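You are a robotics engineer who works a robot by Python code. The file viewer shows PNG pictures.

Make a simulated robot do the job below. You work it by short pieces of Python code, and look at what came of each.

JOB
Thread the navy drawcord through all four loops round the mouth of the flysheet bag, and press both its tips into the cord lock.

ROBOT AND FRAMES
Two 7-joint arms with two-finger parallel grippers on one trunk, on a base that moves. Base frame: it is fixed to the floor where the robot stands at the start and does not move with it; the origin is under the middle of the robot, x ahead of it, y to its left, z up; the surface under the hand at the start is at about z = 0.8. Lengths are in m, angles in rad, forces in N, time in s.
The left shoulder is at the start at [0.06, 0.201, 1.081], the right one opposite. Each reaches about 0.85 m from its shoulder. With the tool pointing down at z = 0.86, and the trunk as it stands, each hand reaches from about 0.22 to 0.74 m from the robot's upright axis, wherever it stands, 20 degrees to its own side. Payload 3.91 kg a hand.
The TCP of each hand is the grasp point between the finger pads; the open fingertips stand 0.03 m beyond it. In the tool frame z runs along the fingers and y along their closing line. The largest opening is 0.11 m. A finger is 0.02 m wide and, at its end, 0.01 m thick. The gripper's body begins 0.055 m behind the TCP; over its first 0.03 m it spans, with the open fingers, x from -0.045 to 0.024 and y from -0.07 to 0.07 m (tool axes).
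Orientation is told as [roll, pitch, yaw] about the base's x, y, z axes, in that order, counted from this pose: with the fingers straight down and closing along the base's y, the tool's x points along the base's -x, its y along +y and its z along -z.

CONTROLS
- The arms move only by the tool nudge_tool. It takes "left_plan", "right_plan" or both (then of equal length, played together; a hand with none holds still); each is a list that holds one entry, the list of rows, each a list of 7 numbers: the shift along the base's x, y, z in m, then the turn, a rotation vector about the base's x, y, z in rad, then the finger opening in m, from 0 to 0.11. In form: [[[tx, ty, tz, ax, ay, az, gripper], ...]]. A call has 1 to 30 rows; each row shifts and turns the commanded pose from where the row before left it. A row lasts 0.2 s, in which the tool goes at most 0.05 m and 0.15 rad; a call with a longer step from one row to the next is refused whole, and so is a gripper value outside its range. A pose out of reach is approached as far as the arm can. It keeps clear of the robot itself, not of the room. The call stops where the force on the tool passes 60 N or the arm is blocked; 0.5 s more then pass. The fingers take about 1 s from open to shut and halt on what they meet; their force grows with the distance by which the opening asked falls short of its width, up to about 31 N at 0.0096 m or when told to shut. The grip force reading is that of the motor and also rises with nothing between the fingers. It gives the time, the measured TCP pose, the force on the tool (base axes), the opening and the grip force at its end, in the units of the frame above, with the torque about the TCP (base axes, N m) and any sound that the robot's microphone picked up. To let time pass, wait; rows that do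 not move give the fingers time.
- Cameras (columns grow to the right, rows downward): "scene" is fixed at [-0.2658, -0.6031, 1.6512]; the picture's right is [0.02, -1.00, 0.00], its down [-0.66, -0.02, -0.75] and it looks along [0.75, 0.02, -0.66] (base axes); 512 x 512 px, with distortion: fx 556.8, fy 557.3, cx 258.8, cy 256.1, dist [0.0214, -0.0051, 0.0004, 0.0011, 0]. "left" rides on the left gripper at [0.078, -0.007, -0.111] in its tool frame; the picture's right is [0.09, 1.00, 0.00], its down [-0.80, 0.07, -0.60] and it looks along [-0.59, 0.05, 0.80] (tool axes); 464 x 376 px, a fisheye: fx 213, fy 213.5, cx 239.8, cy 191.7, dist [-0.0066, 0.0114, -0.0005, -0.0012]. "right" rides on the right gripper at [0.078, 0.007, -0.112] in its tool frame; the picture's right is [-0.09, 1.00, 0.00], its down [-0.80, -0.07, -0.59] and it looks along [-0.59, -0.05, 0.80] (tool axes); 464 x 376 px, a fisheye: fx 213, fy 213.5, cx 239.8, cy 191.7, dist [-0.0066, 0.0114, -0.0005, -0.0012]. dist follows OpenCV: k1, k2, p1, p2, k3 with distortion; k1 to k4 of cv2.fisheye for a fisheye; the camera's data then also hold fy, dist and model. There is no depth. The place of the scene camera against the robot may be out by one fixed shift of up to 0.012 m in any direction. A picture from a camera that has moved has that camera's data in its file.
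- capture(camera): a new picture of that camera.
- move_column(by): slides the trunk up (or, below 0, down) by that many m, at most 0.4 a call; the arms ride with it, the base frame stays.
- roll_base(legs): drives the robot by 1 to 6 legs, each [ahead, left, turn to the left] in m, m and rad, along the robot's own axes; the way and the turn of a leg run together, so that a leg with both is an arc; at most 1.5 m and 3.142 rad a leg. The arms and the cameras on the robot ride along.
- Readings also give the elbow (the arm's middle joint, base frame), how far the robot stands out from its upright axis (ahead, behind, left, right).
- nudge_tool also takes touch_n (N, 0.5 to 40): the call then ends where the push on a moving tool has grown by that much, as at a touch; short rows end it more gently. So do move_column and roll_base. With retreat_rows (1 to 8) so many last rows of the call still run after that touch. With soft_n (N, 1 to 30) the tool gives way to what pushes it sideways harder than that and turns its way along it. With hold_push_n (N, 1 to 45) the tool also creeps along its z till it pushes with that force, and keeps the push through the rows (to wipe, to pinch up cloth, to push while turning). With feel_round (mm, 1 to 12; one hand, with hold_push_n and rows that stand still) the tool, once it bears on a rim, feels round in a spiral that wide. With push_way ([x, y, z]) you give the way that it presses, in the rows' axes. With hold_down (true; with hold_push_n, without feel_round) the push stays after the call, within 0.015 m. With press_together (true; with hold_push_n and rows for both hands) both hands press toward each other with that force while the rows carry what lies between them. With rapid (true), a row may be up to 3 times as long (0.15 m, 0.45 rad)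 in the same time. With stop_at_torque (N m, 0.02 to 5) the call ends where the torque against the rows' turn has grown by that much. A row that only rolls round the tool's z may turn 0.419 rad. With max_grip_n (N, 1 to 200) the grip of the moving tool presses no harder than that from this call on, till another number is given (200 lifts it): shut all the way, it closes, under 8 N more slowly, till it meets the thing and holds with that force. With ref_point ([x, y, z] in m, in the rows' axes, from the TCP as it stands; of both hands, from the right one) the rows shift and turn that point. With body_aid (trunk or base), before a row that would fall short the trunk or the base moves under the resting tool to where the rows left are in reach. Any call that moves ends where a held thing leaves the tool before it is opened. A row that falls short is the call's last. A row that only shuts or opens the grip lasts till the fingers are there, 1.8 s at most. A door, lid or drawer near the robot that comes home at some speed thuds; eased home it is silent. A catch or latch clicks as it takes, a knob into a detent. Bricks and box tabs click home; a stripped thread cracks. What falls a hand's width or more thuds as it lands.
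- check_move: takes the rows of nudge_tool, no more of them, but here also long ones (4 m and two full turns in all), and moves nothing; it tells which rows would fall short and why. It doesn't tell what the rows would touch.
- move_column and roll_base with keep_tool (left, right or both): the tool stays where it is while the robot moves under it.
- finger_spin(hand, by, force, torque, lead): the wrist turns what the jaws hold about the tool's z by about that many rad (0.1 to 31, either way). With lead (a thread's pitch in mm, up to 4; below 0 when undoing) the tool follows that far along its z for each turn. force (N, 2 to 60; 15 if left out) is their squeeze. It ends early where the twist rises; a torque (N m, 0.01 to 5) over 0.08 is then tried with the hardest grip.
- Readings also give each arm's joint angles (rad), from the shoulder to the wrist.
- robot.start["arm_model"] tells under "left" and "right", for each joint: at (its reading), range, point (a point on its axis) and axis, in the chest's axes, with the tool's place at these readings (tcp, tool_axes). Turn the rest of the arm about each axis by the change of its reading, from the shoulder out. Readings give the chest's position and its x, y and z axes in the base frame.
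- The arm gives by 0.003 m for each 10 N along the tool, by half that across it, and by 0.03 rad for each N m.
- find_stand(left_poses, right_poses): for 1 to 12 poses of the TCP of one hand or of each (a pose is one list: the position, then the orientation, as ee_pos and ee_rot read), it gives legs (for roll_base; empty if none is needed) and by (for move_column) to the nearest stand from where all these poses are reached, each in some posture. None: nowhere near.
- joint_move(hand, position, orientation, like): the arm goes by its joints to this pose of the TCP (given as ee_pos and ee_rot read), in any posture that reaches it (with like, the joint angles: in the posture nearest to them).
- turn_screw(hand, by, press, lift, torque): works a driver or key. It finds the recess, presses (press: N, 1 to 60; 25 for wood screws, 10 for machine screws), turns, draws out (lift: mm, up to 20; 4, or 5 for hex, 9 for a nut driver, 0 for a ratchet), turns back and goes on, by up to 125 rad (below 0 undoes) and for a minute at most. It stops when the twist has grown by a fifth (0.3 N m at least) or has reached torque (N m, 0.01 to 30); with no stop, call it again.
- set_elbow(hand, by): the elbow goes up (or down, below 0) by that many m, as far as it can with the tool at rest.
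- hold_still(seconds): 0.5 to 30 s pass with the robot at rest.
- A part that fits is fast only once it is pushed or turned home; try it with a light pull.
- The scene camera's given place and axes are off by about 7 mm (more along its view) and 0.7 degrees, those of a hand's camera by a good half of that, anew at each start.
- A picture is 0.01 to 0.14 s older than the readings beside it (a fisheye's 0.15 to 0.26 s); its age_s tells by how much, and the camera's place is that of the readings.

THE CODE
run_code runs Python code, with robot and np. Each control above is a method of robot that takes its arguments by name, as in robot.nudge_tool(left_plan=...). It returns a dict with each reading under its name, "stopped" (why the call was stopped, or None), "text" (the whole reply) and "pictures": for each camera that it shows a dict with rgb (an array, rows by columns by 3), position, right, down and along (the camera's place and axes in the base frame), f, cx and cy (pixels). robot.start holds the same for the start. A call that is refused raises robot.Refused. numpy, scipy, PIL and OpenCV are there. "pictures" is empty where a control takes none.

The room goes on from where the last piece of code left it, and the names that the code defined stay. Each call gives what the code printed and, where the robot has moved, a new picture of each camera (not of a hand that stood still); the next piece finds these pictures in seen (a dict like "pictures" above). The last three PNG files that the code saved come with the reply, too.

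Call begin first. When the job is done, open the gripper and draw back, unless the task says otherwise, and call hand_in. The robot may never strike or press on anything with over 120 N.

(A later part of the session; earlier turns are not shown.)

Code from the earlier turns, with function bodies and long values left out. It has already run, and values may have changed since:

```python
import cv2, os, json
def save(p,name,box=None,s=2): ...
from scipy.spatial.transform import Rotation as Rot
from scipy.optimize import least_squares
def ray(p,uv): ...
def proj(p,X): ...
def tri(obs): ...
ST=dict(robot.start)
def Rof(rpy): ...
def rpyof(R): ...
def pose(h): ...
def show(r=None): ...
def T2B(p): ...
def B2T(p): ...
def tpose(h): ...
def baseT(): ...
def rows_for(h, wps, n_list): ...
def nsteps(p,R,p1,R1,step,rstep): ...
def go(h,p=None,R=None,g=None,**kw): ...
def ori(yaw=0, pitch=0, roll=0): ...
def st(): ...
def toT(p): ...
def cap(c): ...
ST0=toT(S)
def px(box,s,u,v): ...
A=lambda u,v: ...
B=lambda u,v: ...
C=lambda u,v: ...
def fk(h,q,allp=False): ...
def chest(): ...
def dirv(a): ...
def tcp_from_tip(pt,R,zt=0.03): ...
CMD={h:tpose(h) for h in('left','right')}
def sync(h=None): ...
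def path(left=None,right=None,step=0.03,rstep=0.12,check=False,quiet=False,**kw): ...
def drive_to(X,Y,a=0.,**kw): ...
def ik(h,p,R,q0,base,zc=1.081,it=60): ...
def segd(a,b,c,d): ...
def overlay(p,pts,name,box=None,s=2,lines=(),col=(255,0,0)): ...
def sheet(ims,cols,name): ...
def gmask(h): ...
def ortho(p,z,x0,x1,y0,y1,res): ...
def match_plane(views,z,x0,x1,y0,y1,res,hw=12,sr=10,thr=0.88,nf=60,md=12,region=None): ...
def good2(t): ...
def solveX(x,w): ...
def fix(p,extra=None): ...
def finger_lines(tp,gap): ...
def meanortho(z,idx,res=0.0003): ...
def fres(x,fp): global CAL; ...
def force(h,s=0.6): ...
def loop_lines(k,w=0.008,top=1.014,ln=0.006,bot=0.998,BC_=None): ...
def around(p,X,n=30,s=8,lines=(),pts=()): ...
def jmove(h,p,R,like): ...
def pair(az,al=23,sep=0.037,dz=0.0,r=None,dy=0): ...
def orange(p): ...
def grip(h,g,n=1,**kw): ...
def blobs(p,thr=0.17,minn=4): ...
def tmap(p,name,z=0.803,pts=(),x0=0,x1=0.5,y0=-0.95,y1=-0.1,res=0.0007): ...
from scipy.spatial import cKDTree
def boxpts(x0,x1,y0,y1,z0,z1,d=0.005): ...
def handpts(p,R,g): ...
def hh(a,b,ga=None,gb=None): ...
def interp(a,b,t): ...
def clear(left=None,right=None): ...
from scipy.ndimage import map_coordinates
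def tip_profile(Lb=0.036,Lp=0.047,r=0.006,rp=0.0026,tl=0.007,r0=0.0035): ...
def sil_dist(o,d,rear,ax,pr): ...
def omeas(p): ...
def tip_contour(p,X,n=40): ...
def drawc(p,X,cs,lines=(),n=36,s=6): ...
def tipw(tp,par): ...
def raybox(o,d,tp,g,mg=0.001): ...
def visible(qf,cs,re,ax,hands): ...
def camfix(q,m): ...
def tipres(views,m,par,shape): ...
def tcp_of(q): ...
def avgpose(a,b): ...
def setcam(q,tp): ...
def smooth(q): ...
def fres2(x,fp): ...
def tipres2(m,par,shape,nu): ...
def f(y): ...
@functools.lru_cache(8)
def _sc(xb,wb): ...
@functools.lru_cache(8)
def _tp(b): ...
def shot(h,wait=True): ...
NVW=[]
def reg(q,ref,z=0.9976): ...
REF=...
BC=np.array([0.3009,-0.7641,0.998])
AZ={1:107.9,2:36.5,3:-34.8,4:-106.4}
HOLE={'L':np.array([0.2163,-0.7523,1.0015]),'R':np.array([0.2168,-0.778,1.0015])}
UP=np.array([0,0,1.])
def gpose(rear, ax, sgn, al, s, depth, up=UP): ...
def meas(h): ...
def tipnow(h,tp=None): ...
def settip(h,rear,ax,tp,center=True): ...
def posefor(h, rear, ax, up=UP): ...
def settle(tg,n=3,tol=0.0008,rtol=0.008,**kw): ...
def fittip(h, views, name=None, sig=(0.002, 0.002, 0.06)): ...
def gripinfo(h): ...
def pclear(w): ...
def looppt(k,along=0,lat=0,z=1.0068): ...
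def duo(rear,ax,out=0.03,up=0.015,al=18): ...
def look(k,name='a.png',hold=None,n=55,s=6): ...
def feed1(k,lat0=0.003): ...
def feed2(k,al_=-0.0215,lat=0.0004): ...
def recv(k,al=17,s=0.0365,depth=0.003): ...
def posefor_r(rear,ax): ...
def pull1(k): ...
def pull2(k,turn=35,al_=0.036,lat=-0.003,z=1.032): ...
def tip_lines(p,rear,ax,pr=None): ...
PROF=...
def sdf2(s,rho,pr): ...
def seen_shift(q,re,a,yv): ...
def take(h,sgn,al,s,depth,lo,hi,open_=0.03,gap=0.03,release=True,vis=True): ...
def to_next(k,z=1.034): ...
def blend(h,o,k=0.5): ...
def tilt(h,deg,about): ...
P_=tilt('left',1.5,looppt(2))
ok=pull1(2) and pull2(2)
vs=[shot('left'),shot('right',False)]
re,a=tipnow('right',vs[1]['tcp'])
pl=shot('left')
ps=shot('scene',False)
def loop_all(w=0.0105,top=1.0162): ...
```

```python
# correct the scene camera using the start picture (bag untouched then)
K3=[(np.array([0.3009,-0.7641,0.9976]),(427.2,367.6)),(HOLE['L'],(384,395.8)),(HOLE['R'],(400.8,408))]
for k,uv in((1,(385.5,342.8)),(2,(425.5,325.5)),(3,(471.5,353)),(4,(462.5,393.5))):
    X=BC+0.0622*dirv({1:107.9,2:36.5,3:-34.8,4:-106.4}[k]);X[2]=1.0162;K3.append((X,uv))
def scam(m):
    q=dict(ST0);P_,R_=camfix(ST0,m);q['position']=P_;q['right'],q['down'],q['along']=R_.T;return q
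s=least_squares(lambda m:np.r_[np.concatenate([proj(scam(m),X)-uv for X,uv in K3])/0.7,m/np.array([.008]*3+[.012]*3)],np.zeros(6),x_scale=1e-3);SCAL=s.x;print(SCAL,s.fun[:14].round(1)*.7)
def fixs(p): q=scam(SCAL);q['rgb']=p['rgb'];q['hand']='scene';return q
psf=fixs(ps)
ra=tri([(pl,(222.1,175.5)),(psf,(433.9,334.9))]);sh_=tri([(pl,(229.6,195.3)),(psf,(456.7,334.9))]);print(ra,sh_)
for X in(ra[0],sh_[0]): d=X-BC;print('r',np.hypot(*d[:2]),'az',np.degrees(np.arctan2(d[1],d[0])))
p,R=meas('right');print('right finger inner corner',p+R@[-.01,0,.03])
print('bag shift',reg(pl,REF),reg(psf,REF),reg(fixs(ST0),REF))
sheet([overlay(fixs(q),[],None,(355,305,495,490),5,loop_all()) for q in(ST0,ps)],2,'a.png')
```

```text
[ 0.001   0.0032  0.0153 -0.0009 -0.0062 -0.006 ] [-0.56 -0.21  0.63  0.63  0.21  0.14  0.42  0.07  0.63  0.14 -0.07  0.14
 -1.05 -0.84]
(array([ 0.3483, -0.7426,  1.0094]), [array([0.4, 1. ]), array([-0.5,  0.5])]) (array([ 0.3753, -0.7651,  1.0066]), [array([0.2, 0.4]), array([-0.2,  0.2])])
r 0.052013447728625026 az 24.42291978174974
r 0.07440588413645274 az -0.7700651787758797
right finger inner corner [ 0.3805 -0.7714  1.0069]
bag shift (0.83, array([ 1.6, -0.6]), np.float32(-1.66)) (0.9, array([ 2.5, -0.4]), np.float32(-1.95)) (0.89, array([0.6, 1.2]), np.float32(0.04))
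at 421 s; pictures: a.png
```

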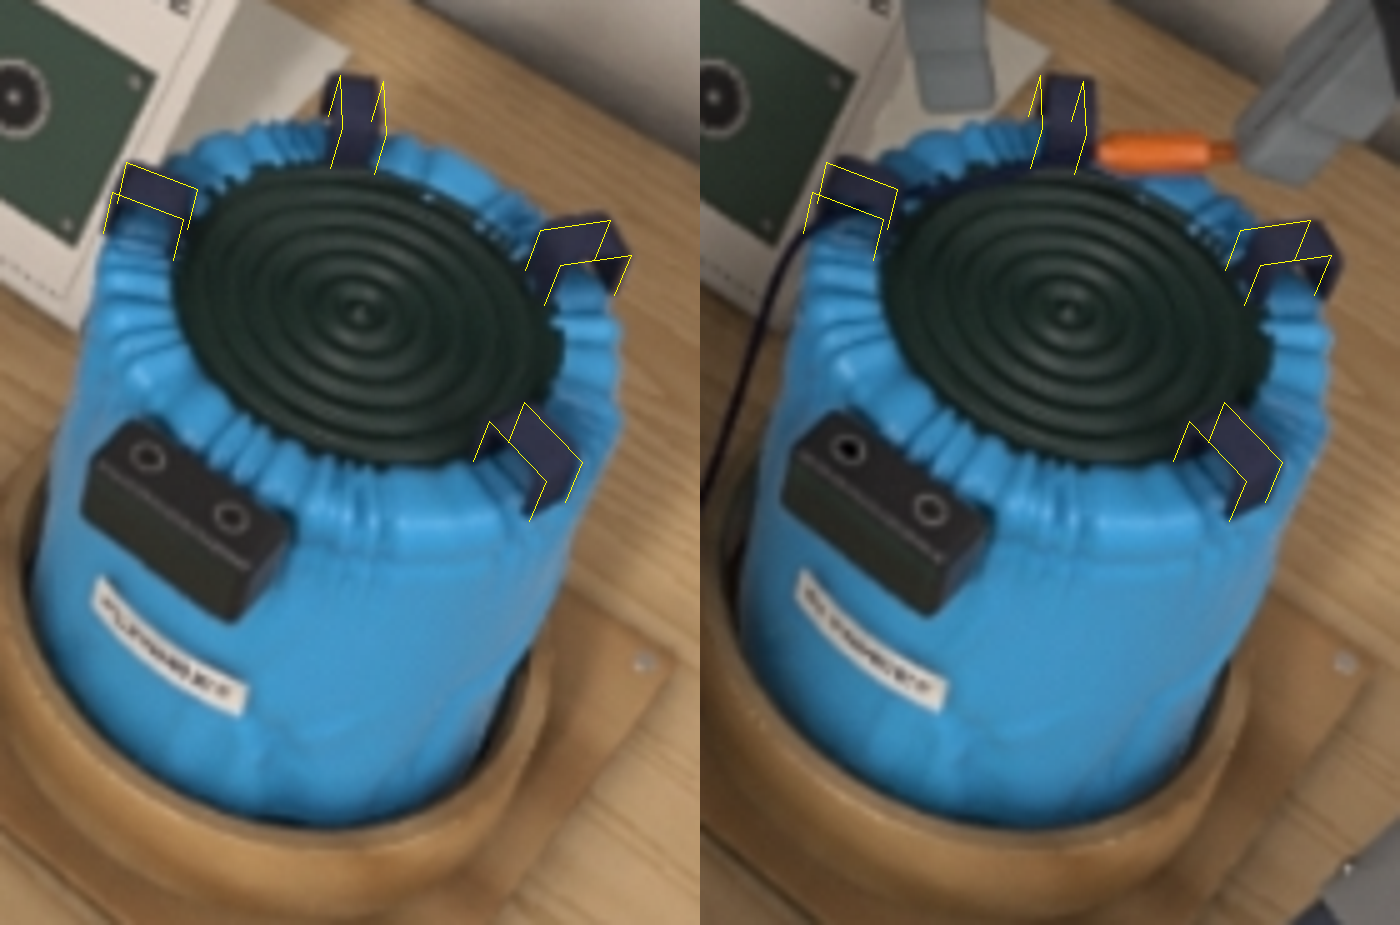

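```python
sync('right')
go('right',CMD['right'][0]+dirv(225)*0.007,step=0.002,touch_n=3,quiet=True)
pl=shot('left');ps=fixs(shot('scene',False));st()
sheet([overlay(pl,[],None,(175,130,275,230),7),overlay(ps,[],None,(395,295,495,395),7)],2,'a.png')
```

```text
left [ 0.3281 -0.6938  1.0601] [ -0.2 -15.9 -53.6] F [-0.5, -0.3, -0.1] gap 0.0298 0.0 q [-0.23, 0.59, 0.22, 1.754, -0.442, 0.754, -0.239]
right [ 0.3871 -0.7903  1.0316] [  0.1 -17.8 126.7] F [-0.5, -1.0, -0.3] gap 0.0002 23.8 q [0.019, 0.904, 0.417, 1.274, -0.387, 1.248, -1.731]
base [-0.1486 -0.7229 -0.001 ] t 423.1 trunk [-0.585, 0.005]
at 423 s; pictures: scene, right, a.png
```

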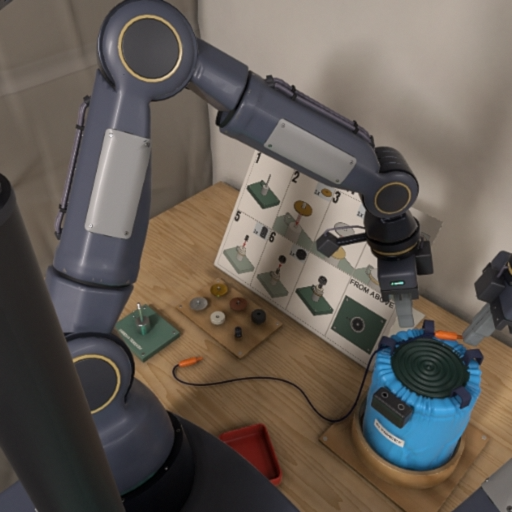

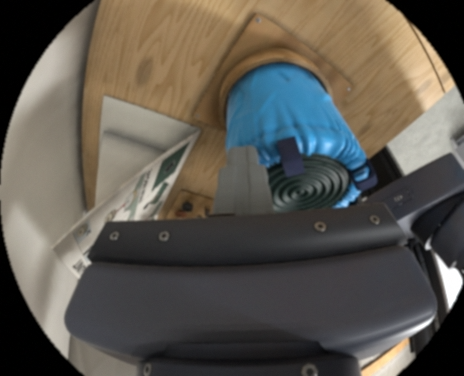

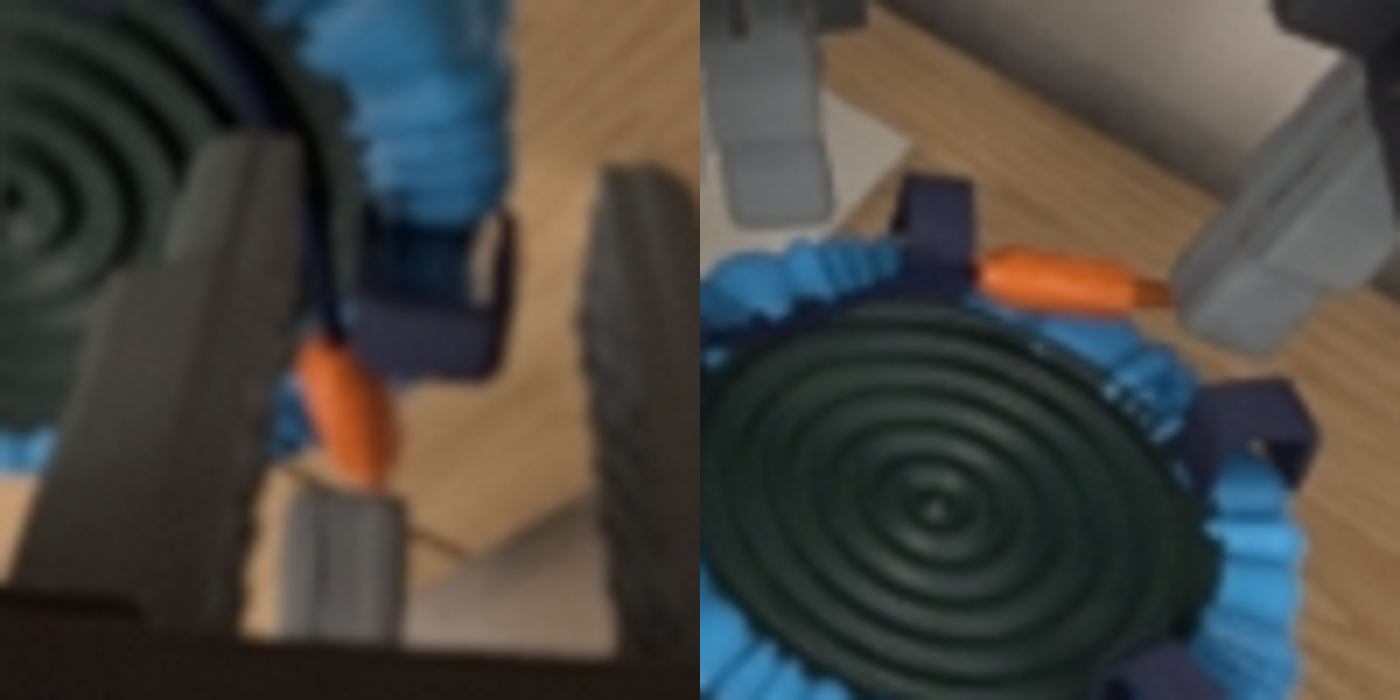

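```python
sync('left')
W=[([0.315,-0.705,1.085],ori(-40,-25),0.09),([0.325,-0.725,1.075],ori(15,-40),0.09)]
print([hh(w_[:2],CMD['right'],0.09,0.0) for w_ in W],[handpts(*w_)[:,2].min() for w_ in W],[hh(interp(W[0],W[1],t),CMD['right'],0.09,0.0) for t in(.3,.6)])
path(left=W,step=0.01,rstep=0.08,touch_n=5)
pl=shot('left');st()
around(pl,np.array([0.345,-0.74,1.005]),60,9).save('a.png')
```

```text
[np.float64(0.06882291630488417), np.float64(0.01317702278630616)] [np.float64(1.0535845837714934), np.float64(1.0455907906095652)] [np.float64(0.05156083485781049), np.float64(0.0340841435972274)]
left [ 0.3254 -0.725   1.0758] [  0.2 -39.9  14.9] F [-1.1, -0.1, 1.1] gap 0.0898 0.0 q [-1.227, 0.777, -0.658, 1.897, -0.824, 0.534, 1.62]
right [ 0.387  -0.7908  1.0315] [  0.1 -17.8 126.7] F [-0.8, 0.7, 0.4] gap 0.0002 24.3 q [0.019, 0.904, 0.417, 1.272, -0.387, 1.248, -1.731]
base [-0.1486 -0.7229 -0.001 ] t 428.4 trunk [-0.585, 0.005]
at 428 s; pictures: scene, left, a.png
```

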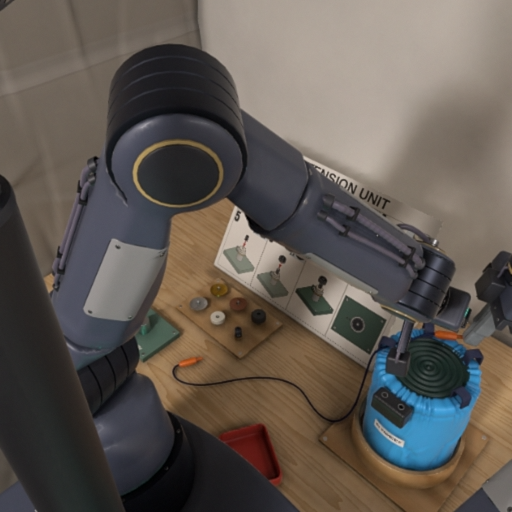

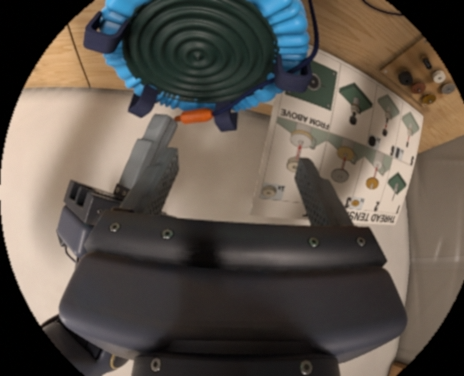

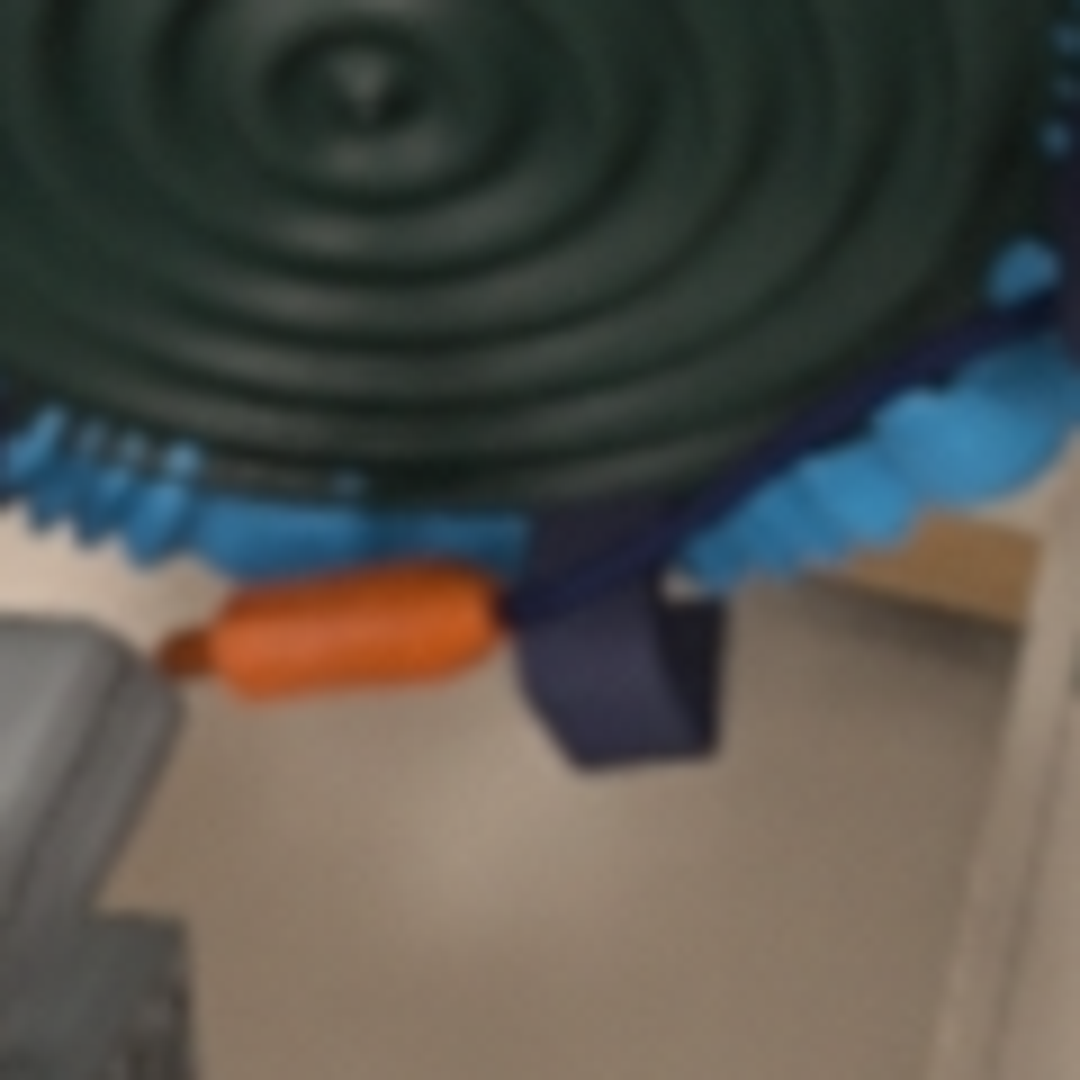

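```python
def fitfree(views,rear,ax,name=None,level=None):
    D=[]
    for q in views:
        cs=tip_contour(q,rear+ax*.022,34);D.append((q,cs,ray(q,cs)))
    az0=np.arctan2(ax[1],ax[0]);el0=np.arcsin(ax[2])
    def mk(y):
        a=np.array([np.cos(az0+y[3])*np.cos(el0+y[4]),np.sin(az0+y[3])*np.cos(el0+y[4]),np.sin(el0+y[4])]);return rear+ax*.02+y[:3]-a*.02,a
    def f(y):
        r_,a_=mk(y);o=[]
        for q,cs,d in D:
            e=(sil_dist(q['position'],d,r_,a_,PROF)-y[5])/(0.001 if q['hand']=='scene' else 0.0005);o.append(np.sign(e)*np.sqrt(np.log1p(e**2)))
        pri=[] if level is None else [((r_+a_*.02)[2]-level)/0.0002,a_[2]/0.005]
        return np.r_[np.concatenate(o),y[:3]/0.01,y[3:5]/0.3,y[5]/0.0003,pri]
    y=least_squares(f,np.zeros(6),x_scale=[1e-3]*3+[.02,.02,1e-3]).x;r_,a_=mk(y)
    print('rear',r_,'yaw',np.degrees(np.arctan2(a_[1],a_[0])).round(1),'pitch',np.degrees(np.arcsin(a_[2])).round(1),'pin end',r_+a_*.0466)
    if name: sheet([drawc(q,r_+a_*.022,cs,tip_lines(q,r_,a_),36,7) for q,cs,d in D],len(D),name)
    return r_,a_
rf,af=fitfree([pl,fixs(shot('scene',False))],np.array([0.347,-0.741,1.008]),dirv(-46),'a.png')
p,R=meas('right');print('pin end in right tool',(rf+af*.0466-p)@R)
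```

```text
rear [ 0.3563 -0.7409  1.0057] yaw -45.3 pitch -10.0 pin end [ 0.3885 -0.7735  0.9976]
pin end in right tool [-0.002  -0.0112  0.0354]
at 428 s; pictures: a.png
```

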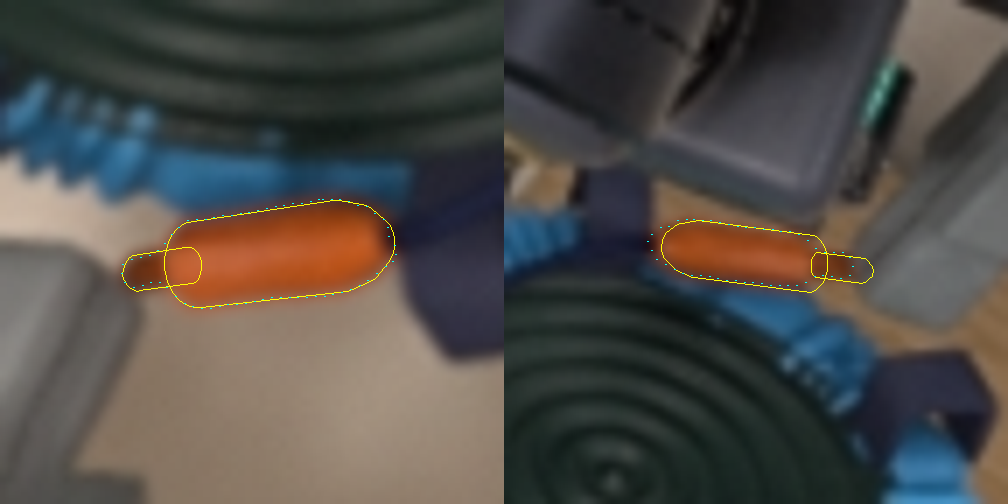

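```python
u,v=proj(pl,np.array([0.345,-0.74,1.005])).round().astype(int)
ra=tri([(vs[0],(221.0,179.5)),(pl,px((u-60,v-60),9,500,608))]);sh_=tri([(vs[0],(227.4,194.6)),(pl,px((u-60,v-60),9,225,647))]);print(ra,sh_)
a_=(sh_[0]-ra[0]);print(np.linalg.norm(a_));a_/=np.linalg.norm(a_);pe=sh_[0]+a_*.0118;print('pin end in right tool',(pe-p)@R)
for X in(ra[0],sh_[0]): d=X-BC-[.0018,-.001,0];print('r',np.hypot(*d[:2]),'az',np.degrees(np.arctan2(d[1],d[0])))
print(reg(pl,REF))
```

```text
(array([ 0.347 , -0.7432,  1.0124]), [array([-0.2, -1. ]), array([-0.7,  1. ])]) (array([ 0.3734, -0.7672,  1.0046]), [array([-0. , -0.3]), array([-0.2,  0.3])])
0.03648317642429186
pin end in right tool [-0.006 -0.005  0.032]
r 0.0493745111099341 az 26.305758436902995
r 0.0706964847262292 az -1.6657777661902207
(0.58, array([ 0.7, -0.4]), np.float32(-2.33))
at 428 s; pictures: none, as the robot has not moved
```

```python
path(left=[([0.29,-0.70,1.10],ori(-20,-30),0.09)],step=0.012)
go('right',CMD['right'][0]+UP*0.008,step=0.001,quiet=True)
go('right',CMD['right'][0]+UP*0.025+dirv(-50)*0.01,None,0.05,step=0.006,quiet=True)
pl=shot('left');pr=shot('right',False);ps=fixs(shot('scene',False))
X=np.array([0.345,-0.745,1.004])
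sheet([around(q,X,55,5) for q in(pl,pr,ps)],3,'a.png')
```

```text
at 434 s; pictures: scene, right, left, a.png
```

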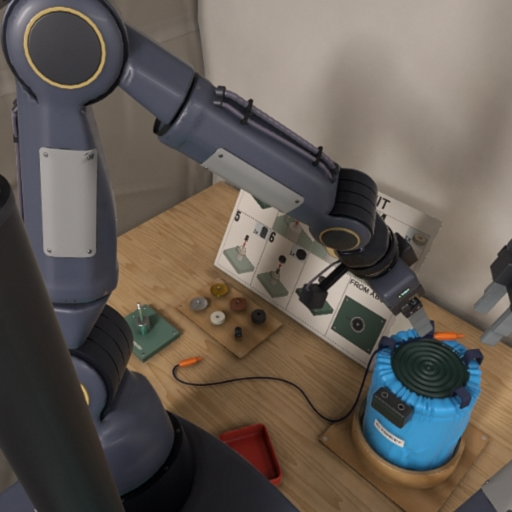

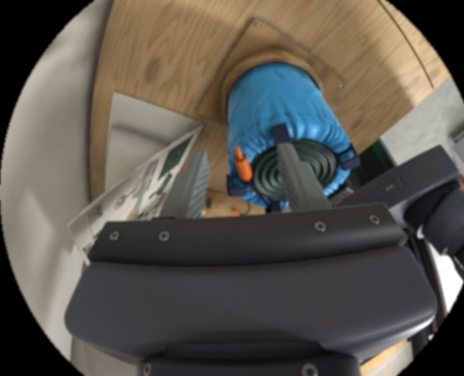

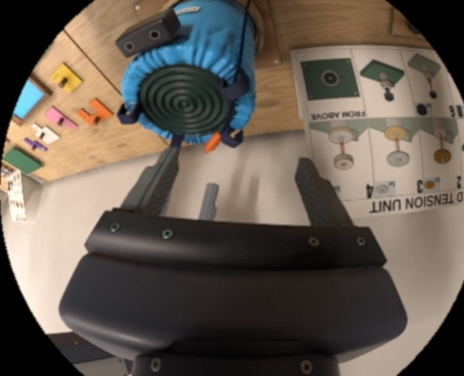

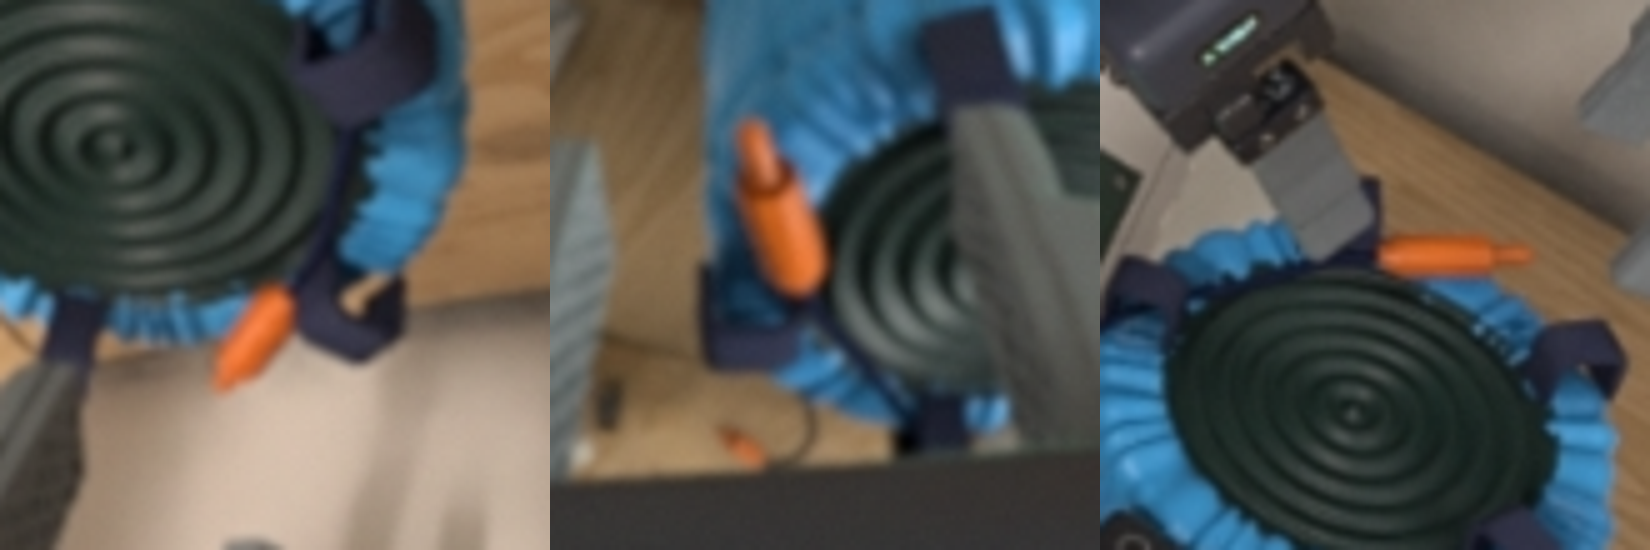

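```python
rf,af=fitfree([pl,pr,ps],np.array([0.347,-0.742,1.004]),dirv(-42),'a.png')
print(reg(pl,REF),reg(pr,REF),reg(ps,REF))
def vpose(rear,ax,s_c,zf,h='right'):
    # upright hand, finger centre at s_c along the tip, fingertips at height zf; right: camera ahead of the tip
    t=np.degrees(np.arctan2(ax[1],ax[0]));p=rear+ax*s_c;p=np.array([p[0],p[1],zf+0.03]);return p,ori(t+(180 if h=='right' else 0),0)
path(left=[([0.21,-0.62,1.13],ori(-45,-25),0.09)],step=0.02)
P_=vpose(rf,af,0.024,1.025);print(clear(right=[P_]));go('right',*P_,0.03,step=0.01,rstep=0.08)
pr=shot('right');rf,af=fitfree([pl,pr,ps],rf,af,'b.png',level=1.004)
```

```text
rear [ 0.3491 -0.742   1.0069] yaw -43.9 pitch -1.5 pin end [ 0.3827 -0.7743  1.0057]
Traceback (most recent call last):
  File "code74", line 3, in <module>
    print(reg(pl,REF),reg(pr,REF),reg(ps,REF))
                                  ~~~^^^^^^^^
  File "code47", line 12, in reg
    cc,Wm=cv2.findTransformECC(hp(a),hp(ref),np.eye(2,3,dtype=np.float32),cv2.MOTION_EUCLIDEAN,(3,100,1e-6),m.astype(np.uint8),1)
          ~~~~~~~~~~~~~~~~~~~~^^^^^^^^^^^^^^^^^^^^^^^^^^^^^^^^^^^^^^^^^^^^^^^^^^^^^^^^^^^^^^^^^^^^^^^^^^^^^^^^^^^^^^^^^^^^^^^^^^^
cv2.error: OpenCV(4.12.0) /io/opencv/modules/video/src/ecc.cpp:589: error: (-7:Iterations do not converge) The algorithm stopped before its convergence. The correlation is going to be minimized. Images may be uncorrelated or non-overlapped in function 'findTransformECC'
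at 434 s; pictures: a.png
```

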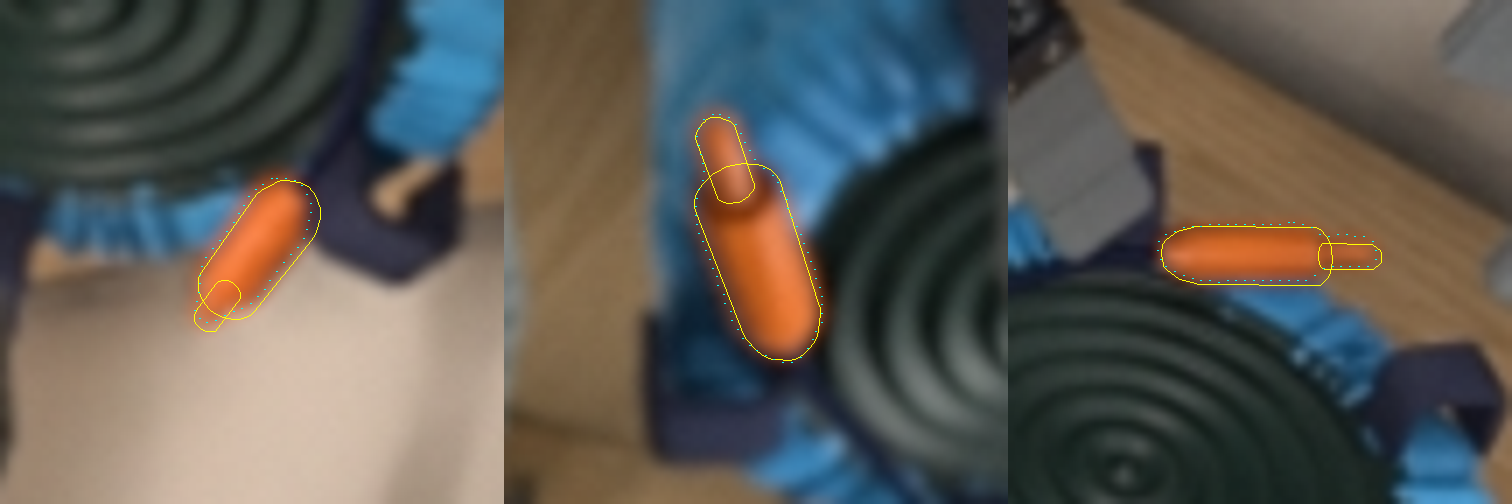

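```python
def hpf(i): i=np.log(i+10);return cv2.GaussianBlur(i,(0,0),1.5)-cv2.GaussianBlur(i,(0,0),10)
_xs=np.arange(0.215,0.385,0.0004);_ys=np.arange(-0.85,-0.68,0.0004);_XX,_YY=np.meshgrid(_xs,_ys,indexing='ij')
BC0=np.array([0.3009,-0.7641,0.9976]);AZ0={1:107.9,2:36.5,3:-34.8,4:-106.4};HOLE0={k:v.copy() for k,v in HOLE.items()}
_rr=np.hypot(_XX-BC0[0],_YY-BC0[1]);_az=np.degrees(np.arctan2(_YY-BC0[1],_XX-BC0[0]))
_m=(_rr<0.064)&~((_rr>0.035)&(np.min([np.abs(_az-a_) for a_ in AZ0.values()],0)<22));_m&=((np.arange(len(_xs))[:,None]%3==0)&(np.arange(len(_ys))[None]%3==0))
RP=np.c_[_XX[_m],_YY[_m],np.full(_m.sum(),0.9976)];RV=hpf(REF)[_m]
BAG=np.zeros(6)
def bagX(X,b=None):
    b=BAG if b is None else b;return (np.array(X)-BC0)@Rot.from_rotvec(b[3:]).as_matrix().T+BC0+b[:3]
def bagfit(views,b0=None,flat=False,verbose=True):
    b0=BAG.copy() if b0 is None else b0;D=[]
    for q in views:
        g=cv2.cvtColor(np.asarray(q['rgb']).astype(np.uint8),cv2.COLOR_RGB2GRAY).astype(np.float32)
        P=bagX(np.c_[_XX.ravel(),_YY.ravel(),np.full(_XX.size,0.9976)],b0);uv=proj(q,P).reshape(*_XX.shape,2).astype(np.float32)
        o=hpf(cv2.remap(g,uv[...,0],uv[...,1],cv2.INTER_CUBIC));ok=np.ones(len(RP),bool);u0=proj(q,bagX(RP,b0))
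        om=cv2.dilate((omeas(q)>25).astype(np.uint8),np.ones((9,9),np.uint8));iu=np.clip(u0.round().astype(int),0,[g.shape[1]-1,g.shape[0]-1])
        ok&=(om[iu[:,1],iu[:,0]]==0)&(u0[:,1]>4)
        if q['hand']!='scene':
            d=bagX(RP,b0)-q['position'];d/=np.linalg.norm(d,axis=1)[:,None];ok&=(u0[:,1]<200)&~np.isfinite(raybox(q['position'],d,q['tcp'],q.get('gap',ST[q['hand']+'_finger_gap'])+0.004,0.008))&(np.hypot(u0[:,0]-240,u0[:,1]-192)<225)
        D.append((q,o,ok))
    Rb=Rot.from_rotvec(b0[3:]).as_matrix();n=Rb[:,2];c=bagX(BC0,b0)
    def f(b):
        out=[]
        for q,o,ok in D:
            d=bagX(RP[ok],b)-q['position'];H=q['position']+d*(((c-q['position'])@n)/(d@n))[:,None];H=(H-c)@Rb+BC0
            v=map_coordinates(o,[(H[:,0]-0.215)/.0004,(H[:,1]+0.85)/.0004],order=1,mode='nearest');r_=RV[ok]
            out.append((v/v.std()-r_/r_.std())*0.25)
        return np.r_[np.concatenate(out),(b[[2,3,4]])/(np.array([1e-5]*3) if flat else np.array([.003,.03,.03]))]
    s=least_squares(f,b0,x_scale=[1e-3]*3+[.02]*3,diff_step=None,loss='soft_l1',f_scale=0.25)
    if verbose: print('bag d mm',(s.x[:3]*1000).round(1),'rot deg',np.degrees(s.x[3:]).round(2),'n',[int(ok.sum()) for _,_,ok in D])
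    return s.x
def vpose(rear,ax,s_c,zf,h='right'):
    t=np.degrees(np.arctan2(ax[1],ax[0]));p=rear+ax*s_c;p=np.array([p[0],p[1],zf+0.03]);return p,ori(t+(180 if h=='right' else 0),0)
path(left=[([0.21,-0.60,1.14],ori(-45,-25),0.09)],step=0.02)
BVW=[]
for p_,R_ in(([0.33,-0.77,1.09],ori(135,-20)),([0.30,-0.745,1.09],ori(90,-25)),([0.31,-0.75,1.09],ori(45,-20))):
    assert min(clear(right=[(p_,R_)]))>0.03
    go('right',p_,R_,0.1,step=0.02,quiet=True);q=shot('right');q['gap']=ST['right_finger_gap'];BVW.append(q)
b=bagfit(BVW,np.array([.0018,-.001,0,0,0,-0.033]));bagfit(BVW,b*[1,1,0,0,0,1],flat=True)
for i in (0,3): bagfit(NVW[i:i+3],np.zeros(6))
rf,af=fitfree(BVW,rf,af,'a.png')
```

```text
code75:2: RuntimeWarning: invalid value encountered in log
  def hpf(i): i=np.log(i+10);return cv2.GaussianBlur(i,(0,0),1.5)-cv2.GaussianBlur(i,(0,0),10)
Traceback (most recent call last):
  File "code75", line 40, in <module>
    b=bagfit(BVW,np.array([.0018,-.001,0,0,0,-0.033]));bagfit(BVW,b*[1,1,0,0,0,1],flat=True)
  File "code75", line 30, in bagfit
    s=least_squares(f,b0,x_scale=[1e-3]*3+[.02]*3,diff_step=None,loss='soft_l1',f_scale=0.25)
ValueError: Residuals are not finite in the initial point.
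at 443 s; pictures: scene, right, left
```

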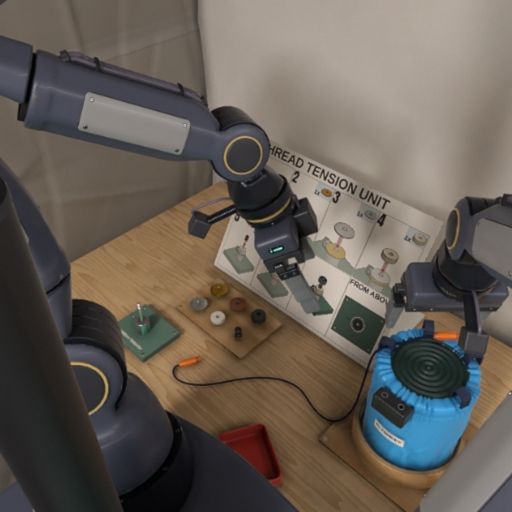

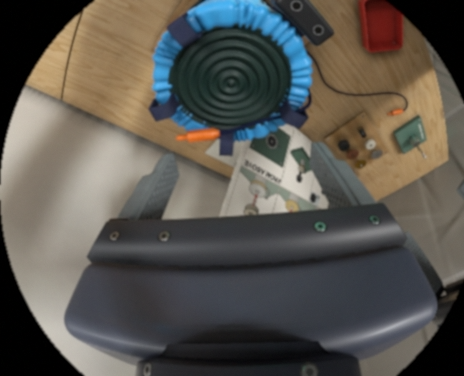

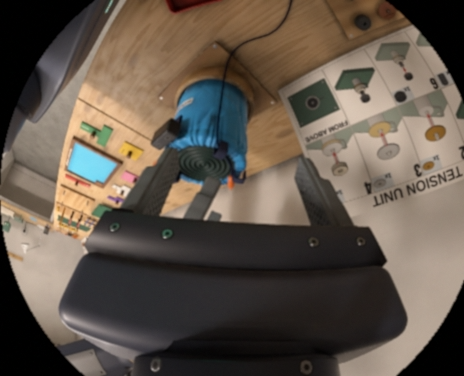

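```python
def hpf(i): i=np.log(np.maximum(i,0)+10);return cv2.GaussianBlur(i,(0,0),1.5)-cv2.GaussianBlur(i,(0,0),10)
b=bagfit(BVW,np.array([.0018,-.001,0,0,0,-0.033]));bagfit(BVW,b*[1,1,0,0,0,1],flat=True)
for i in (0,3): bagfit(NVW[i:i+3],np.zeros(6))
rf,af=fitfree(BVW,rf,af,'a.png')
```

```text
bag d mm [ 2.7 -1.8 -0.5] rot deg [ 0.14 -0.11 -2.25] n [5501, 5750, 5788]
bag d mm [ 2.7 -2.  -0. ] rot deg [ 0.   -0.   -2.18] n [5545, 5748, 5791]
bag d mm [ 0.9 -0.9  0.2] rot deg [ 0.07  0.37 -0.08] n [5871, 5800, 5783]
bag d mm [-0.   0.  -0.1] rot deg [ 0.1   0.1  -0.29] n [5871, 5871, 5871]
rear [ 0.3491 -0.7424  1.0063] yaw -44.6 pitch -0.9 pin end [ 0.3823 -0.7751  1.0055]
at 443 s; pictures: a.png
```

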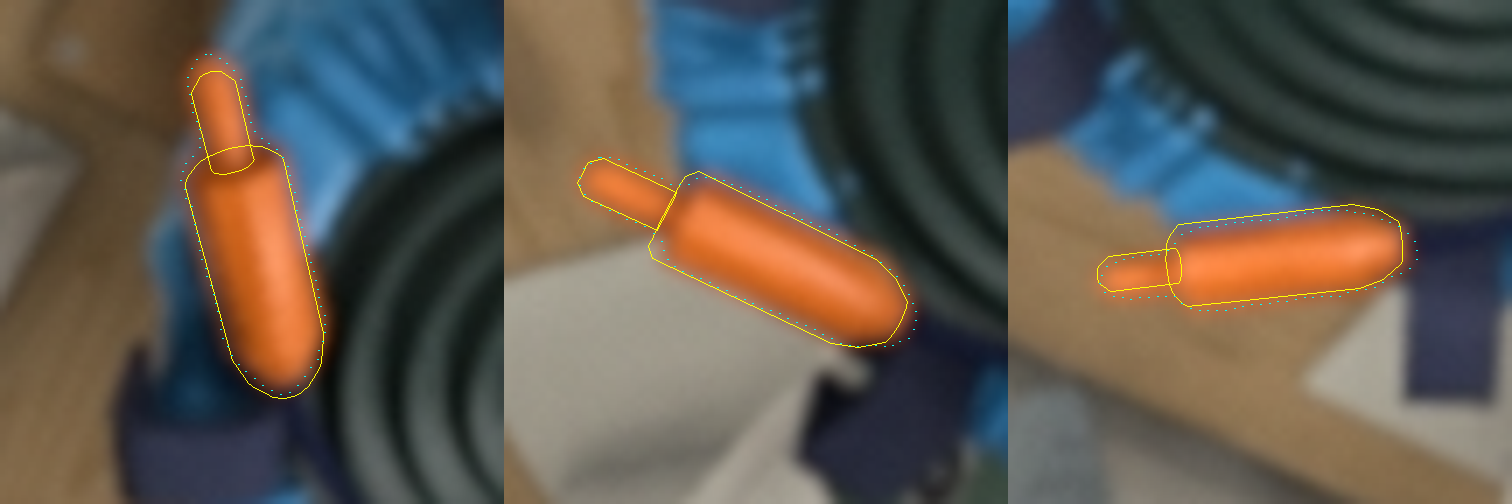

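```python
def setbag(b):
    global BAG,BC,AZ,HOLE
    BAG=np.array([b[0],b[1],0,0,0,b[5]]);BC=bagX(BC0)*[1,1,0]+[0,0,0.998];AZ={k:v+np.degrees(b[5]) for k,v in AZ0.items()};HOLE={k:bagX(v) for k,v in HOLE0.items()}
    print('BC',BC,'AZ',{k:round(v,1) for k,v in AZ.items()})
setbag(np.array([.0025,-.0017,0,0,0,np.radians(-2.1)]));LR=0.0622
ZL=1.006;ZG=1.0292   # lying axis height; TCP height for an upright grip
def vpose(rear,ax,s_c,z,h='right'):
    t=np.degrees(np.arctan2(ax[1],ax[0]));p=rear+dirv(t)*s_c;return np.array([p[0],p[1],z]),ori(t+(180 if h=='right' else 0),0)
def loopcloud():
    return np.concatenate([boxpts(-.0065,.0065,-.011,.011,0,.018,.002)@np.c_[dirv(AZ[k]-90),dirv(AZ[k]),UP].T+looppt(k,0,0,0.9985) for k in AZ])
def lclear(P_,g): return round(cKDTree(loopcloud()).query(handpts(P_[0],P_[1],g))[0].min(),4)
def descend(h,P_,gap):
    settle({h:(P_[0]+UP*0.008,P_[1])},n=2,touch_n=4)
    p=meas(h)[0];r=go(h,CMD[h][0]+UP*(P_[0][2]-p[2]),step=0.0015,touch_n=3,quiet=True)
    if r['stopped']: go(h,CMD[h][0]+UP*0.001,quiet=True)
    p=meas(h)[0];print('  at',((p-P_[0])*1000).round(1),'F',force(h))
    return p
P_=vpose(rf,af,0.022,ZG);print(lclear(P_,0.024))
path(right=[(P_[0]+UP*0.05,P_[1],0.024),(P_[0]+UP*0.022,P_[1])],step=0.015,rstep=0.1)
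pr=shot('right');rf,af=fitfree([pr],rf,af,None,level=ZL)
P_=vpose(rf,af,0.022,ZG);go('right',P_[0]+UP*0.008,P_[1],step=0.004,touch_n=3);descend('right',P_,0.024)
pr=shot('right');around(pr,rf+af*.022,45,9,tip_lines(pr,rf,af)+finger_lines(pr['tcp'],0.024)).save('a.png')
```

```text
BC [ 0.3034 -0.7658  0.998 ] AZ {1: np.float64(105.8), 2: np.float64(34.4), 3: np.float64(-36.9), 4: np.float64(-108.5)}
0.0061
rear [ 0.3494 -0.7413  1.006 ] yaw -45.3 pitch -0.1 pin end [ 0.3821 -0.7745  1.006 ]
  settled right 2 [-0.  -0.5 -0.4] 0.43
  at [ 0.3 -1.4  1.2] F [ 0.581  0.55  -0.5  ]
at 453 s; pictures: scene, right, a.png
```

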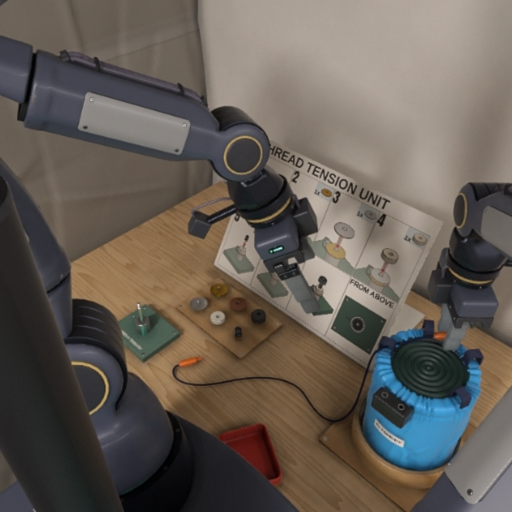

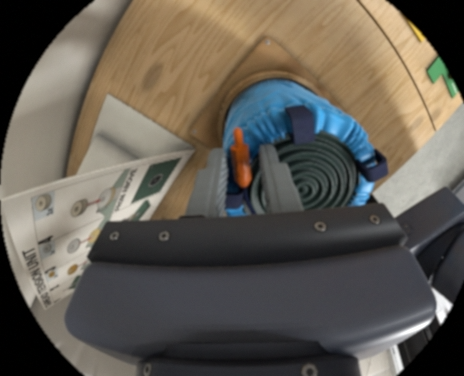

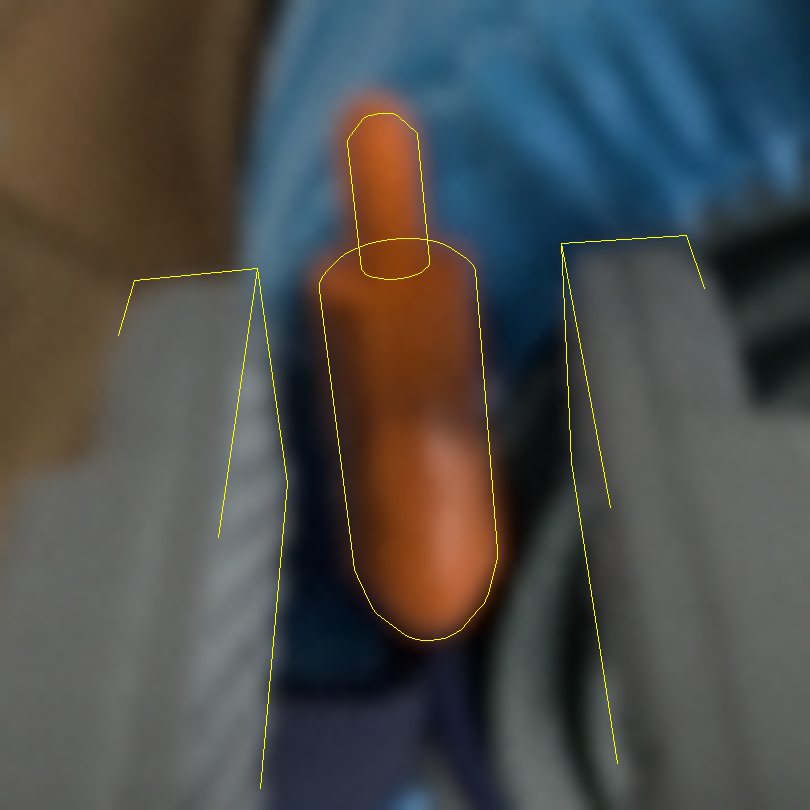

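```python
def touchdown(h,maxd=0.005,back=0.0008):
    f0=force(h,0.5)[2]
    for i in range(int(maxd/0.001)):
        go(h,CMD[h][0]-UP*0.001,quiet=True);f=force(h,0.6)[2]
        if f-f0>1.8: break
    z=meas(h)[0][2];print('  touch after',i+1,'mm, F',round(f-f0,1),'z',round(z,4))
    go(h,CMD[h][0]+UP*(back+max(f-f0,0)*0.0003),quiet=True);print('  z',round(meas(h)[0][2],4),'F',force(h,0.5));return z
touchdown('right')
grip('right',0.0,2);tp=meas('right');settip('right',rf,af,tp);gripinfo('right')
go('right',CMD['right'][0]+UP*0.006+dirv(225)*0.004,step=0.002,touch_n=4,quiet=True);st()
pr=shot('right');re,a=tipnow('right',pr['tcp']);around(pr,re+a*.022,45,9,tip_lines(pr,re,a)).save('a.png')
```

```text
touch after 2 mm, F 2.0 z 1.0283
  z 1.0283 F [ 0.3399 -0.5045  3.    ]
right gap 0.0111 grip 30.5 F [2.6444 0.9886 2.8   ] None
right corners (s, height above axis) mm [(np.float64(11.4), np.float64(-8.1)), (np.float64(31.4), np.float64(-8.1))]
left [ 0.2103 -0.6     1.1384] [ -0.  -24.9 -45.1] F [0.7, 0.5, -0.7] gap 0.0898 0.0 q [-0.447, -0.045, -0.12, 2.19, -0.199, 0.726, -0.38]
right [ 0.3617 -0.7616  1.0331] [  0.1  -0.3 134.8] F [0.0, -0.1, 0.7] gap 0.0111 31.1 q [-0.201, 0.831, 0.311, 1.45, -0.606, 1.129, -1.592]
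base [-0.1486 -0.7229 -0.001 ] t 458.6 trunk [-0.585, 0.005]
at 459 s; pictures: scene, right, a.png
```

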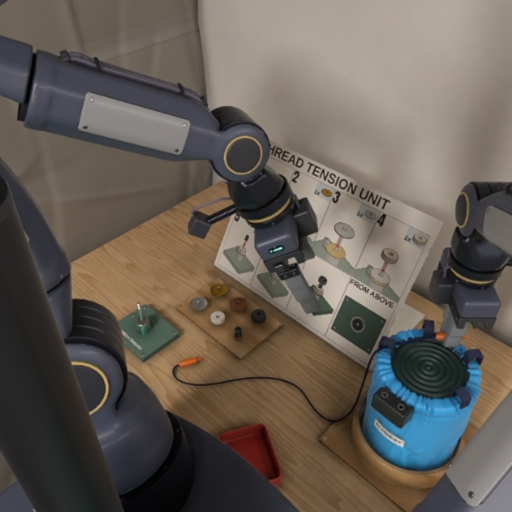

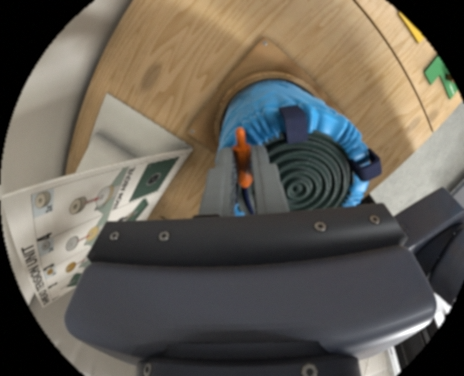

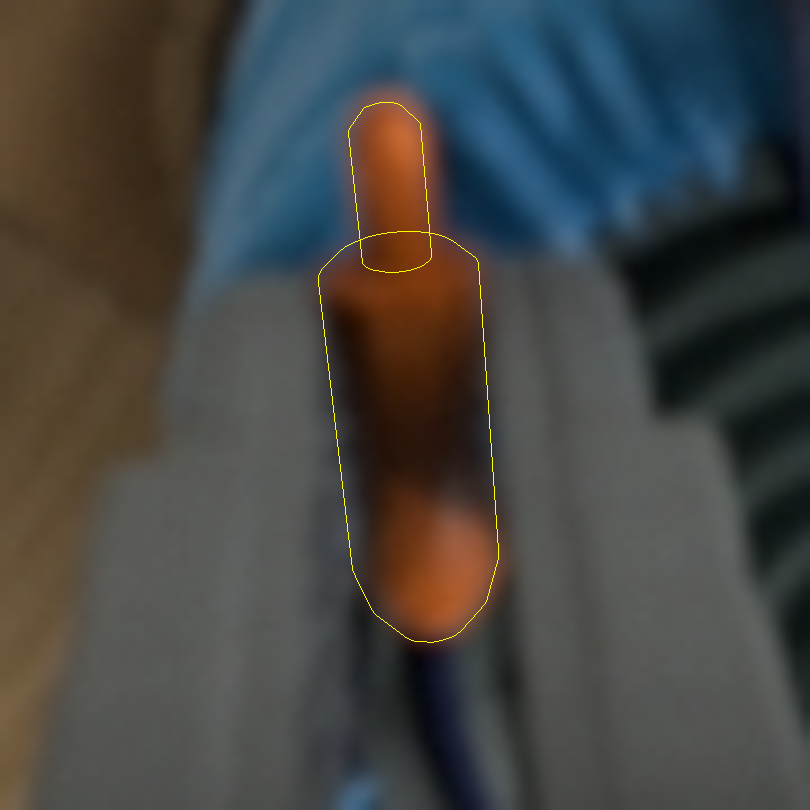

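```python
def setdown(h,rear,t,z_travel=1.012,open_=0.022):
    ax=dirv(t);P_=posefor(h,np.array([rear[0],rear[1],ZL]),ax);print('  loop clearance open',lclear(P_,open_))
    r=go(h,P_[0]+UP*(z_travel-ZL),P_[1],step=0.004,rstep=0.06,touch_n=4,quiet=True)
    if r['stopped']: return False
    return lower_release(h,open_)
def lower_release(h,open_=0.022):
    re,a=tipnow(h);go(h,CMD[h][0]-UP*(re[2]-ZL-0.0005),step=0.0015,touch_n=3,quiet=True)
    re,a=tipnow(h);print('  rear',re,'F',force(h));grip(h,open_,3);return True
tgt=np.array([0.306,-0.768])
P0_=CMD['right'];P1_=posefor('right',np.array([*tgt,1.012]),dirv(-80));print([lclear(interp(P0_,P1_,t),0.012) for t in np.linspace(0,1,6)])
```

```text
[np.float64(0.0075), np.float64(0.0086), np.float64(0.0117), np.float64(0.0103), np.float64(0.0087), np.float64(0.0102)]
at 459 s; pictures: none, as the robot has not moved
```

```python
if min(lclear(interp(P0_,P1_,t),0.012) for t in np.linspace(0,1,8))>0.005:
    print(setdown('right',tgt,-80))
    go('right',CMD['right'][0]+UP*0.02,step=0.005,quiet=True)
    pr=shot('right');rf,af=fitfree([pr],np.array([*tgt,ZL]),dirv(-80),'a.png',level=ZL)
    save(shot('scene',False),'b.png',(340,300,500,430),6)
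```

```text
loop clearance open 0.0039
STOPPED stopped in row 8 (right hand): the force on the tool changed by as much as was asked; the commanded pose now lies on the row's line, as far along as the tool got []
False
rear [ 0.319  -0.7705  1.006 ] yaw -51.1 pitch 0.0 pin end [ 0.3483 -0.8067  1.006 ]
at 463 s; pictures: scene, right, a.png, b.png
```

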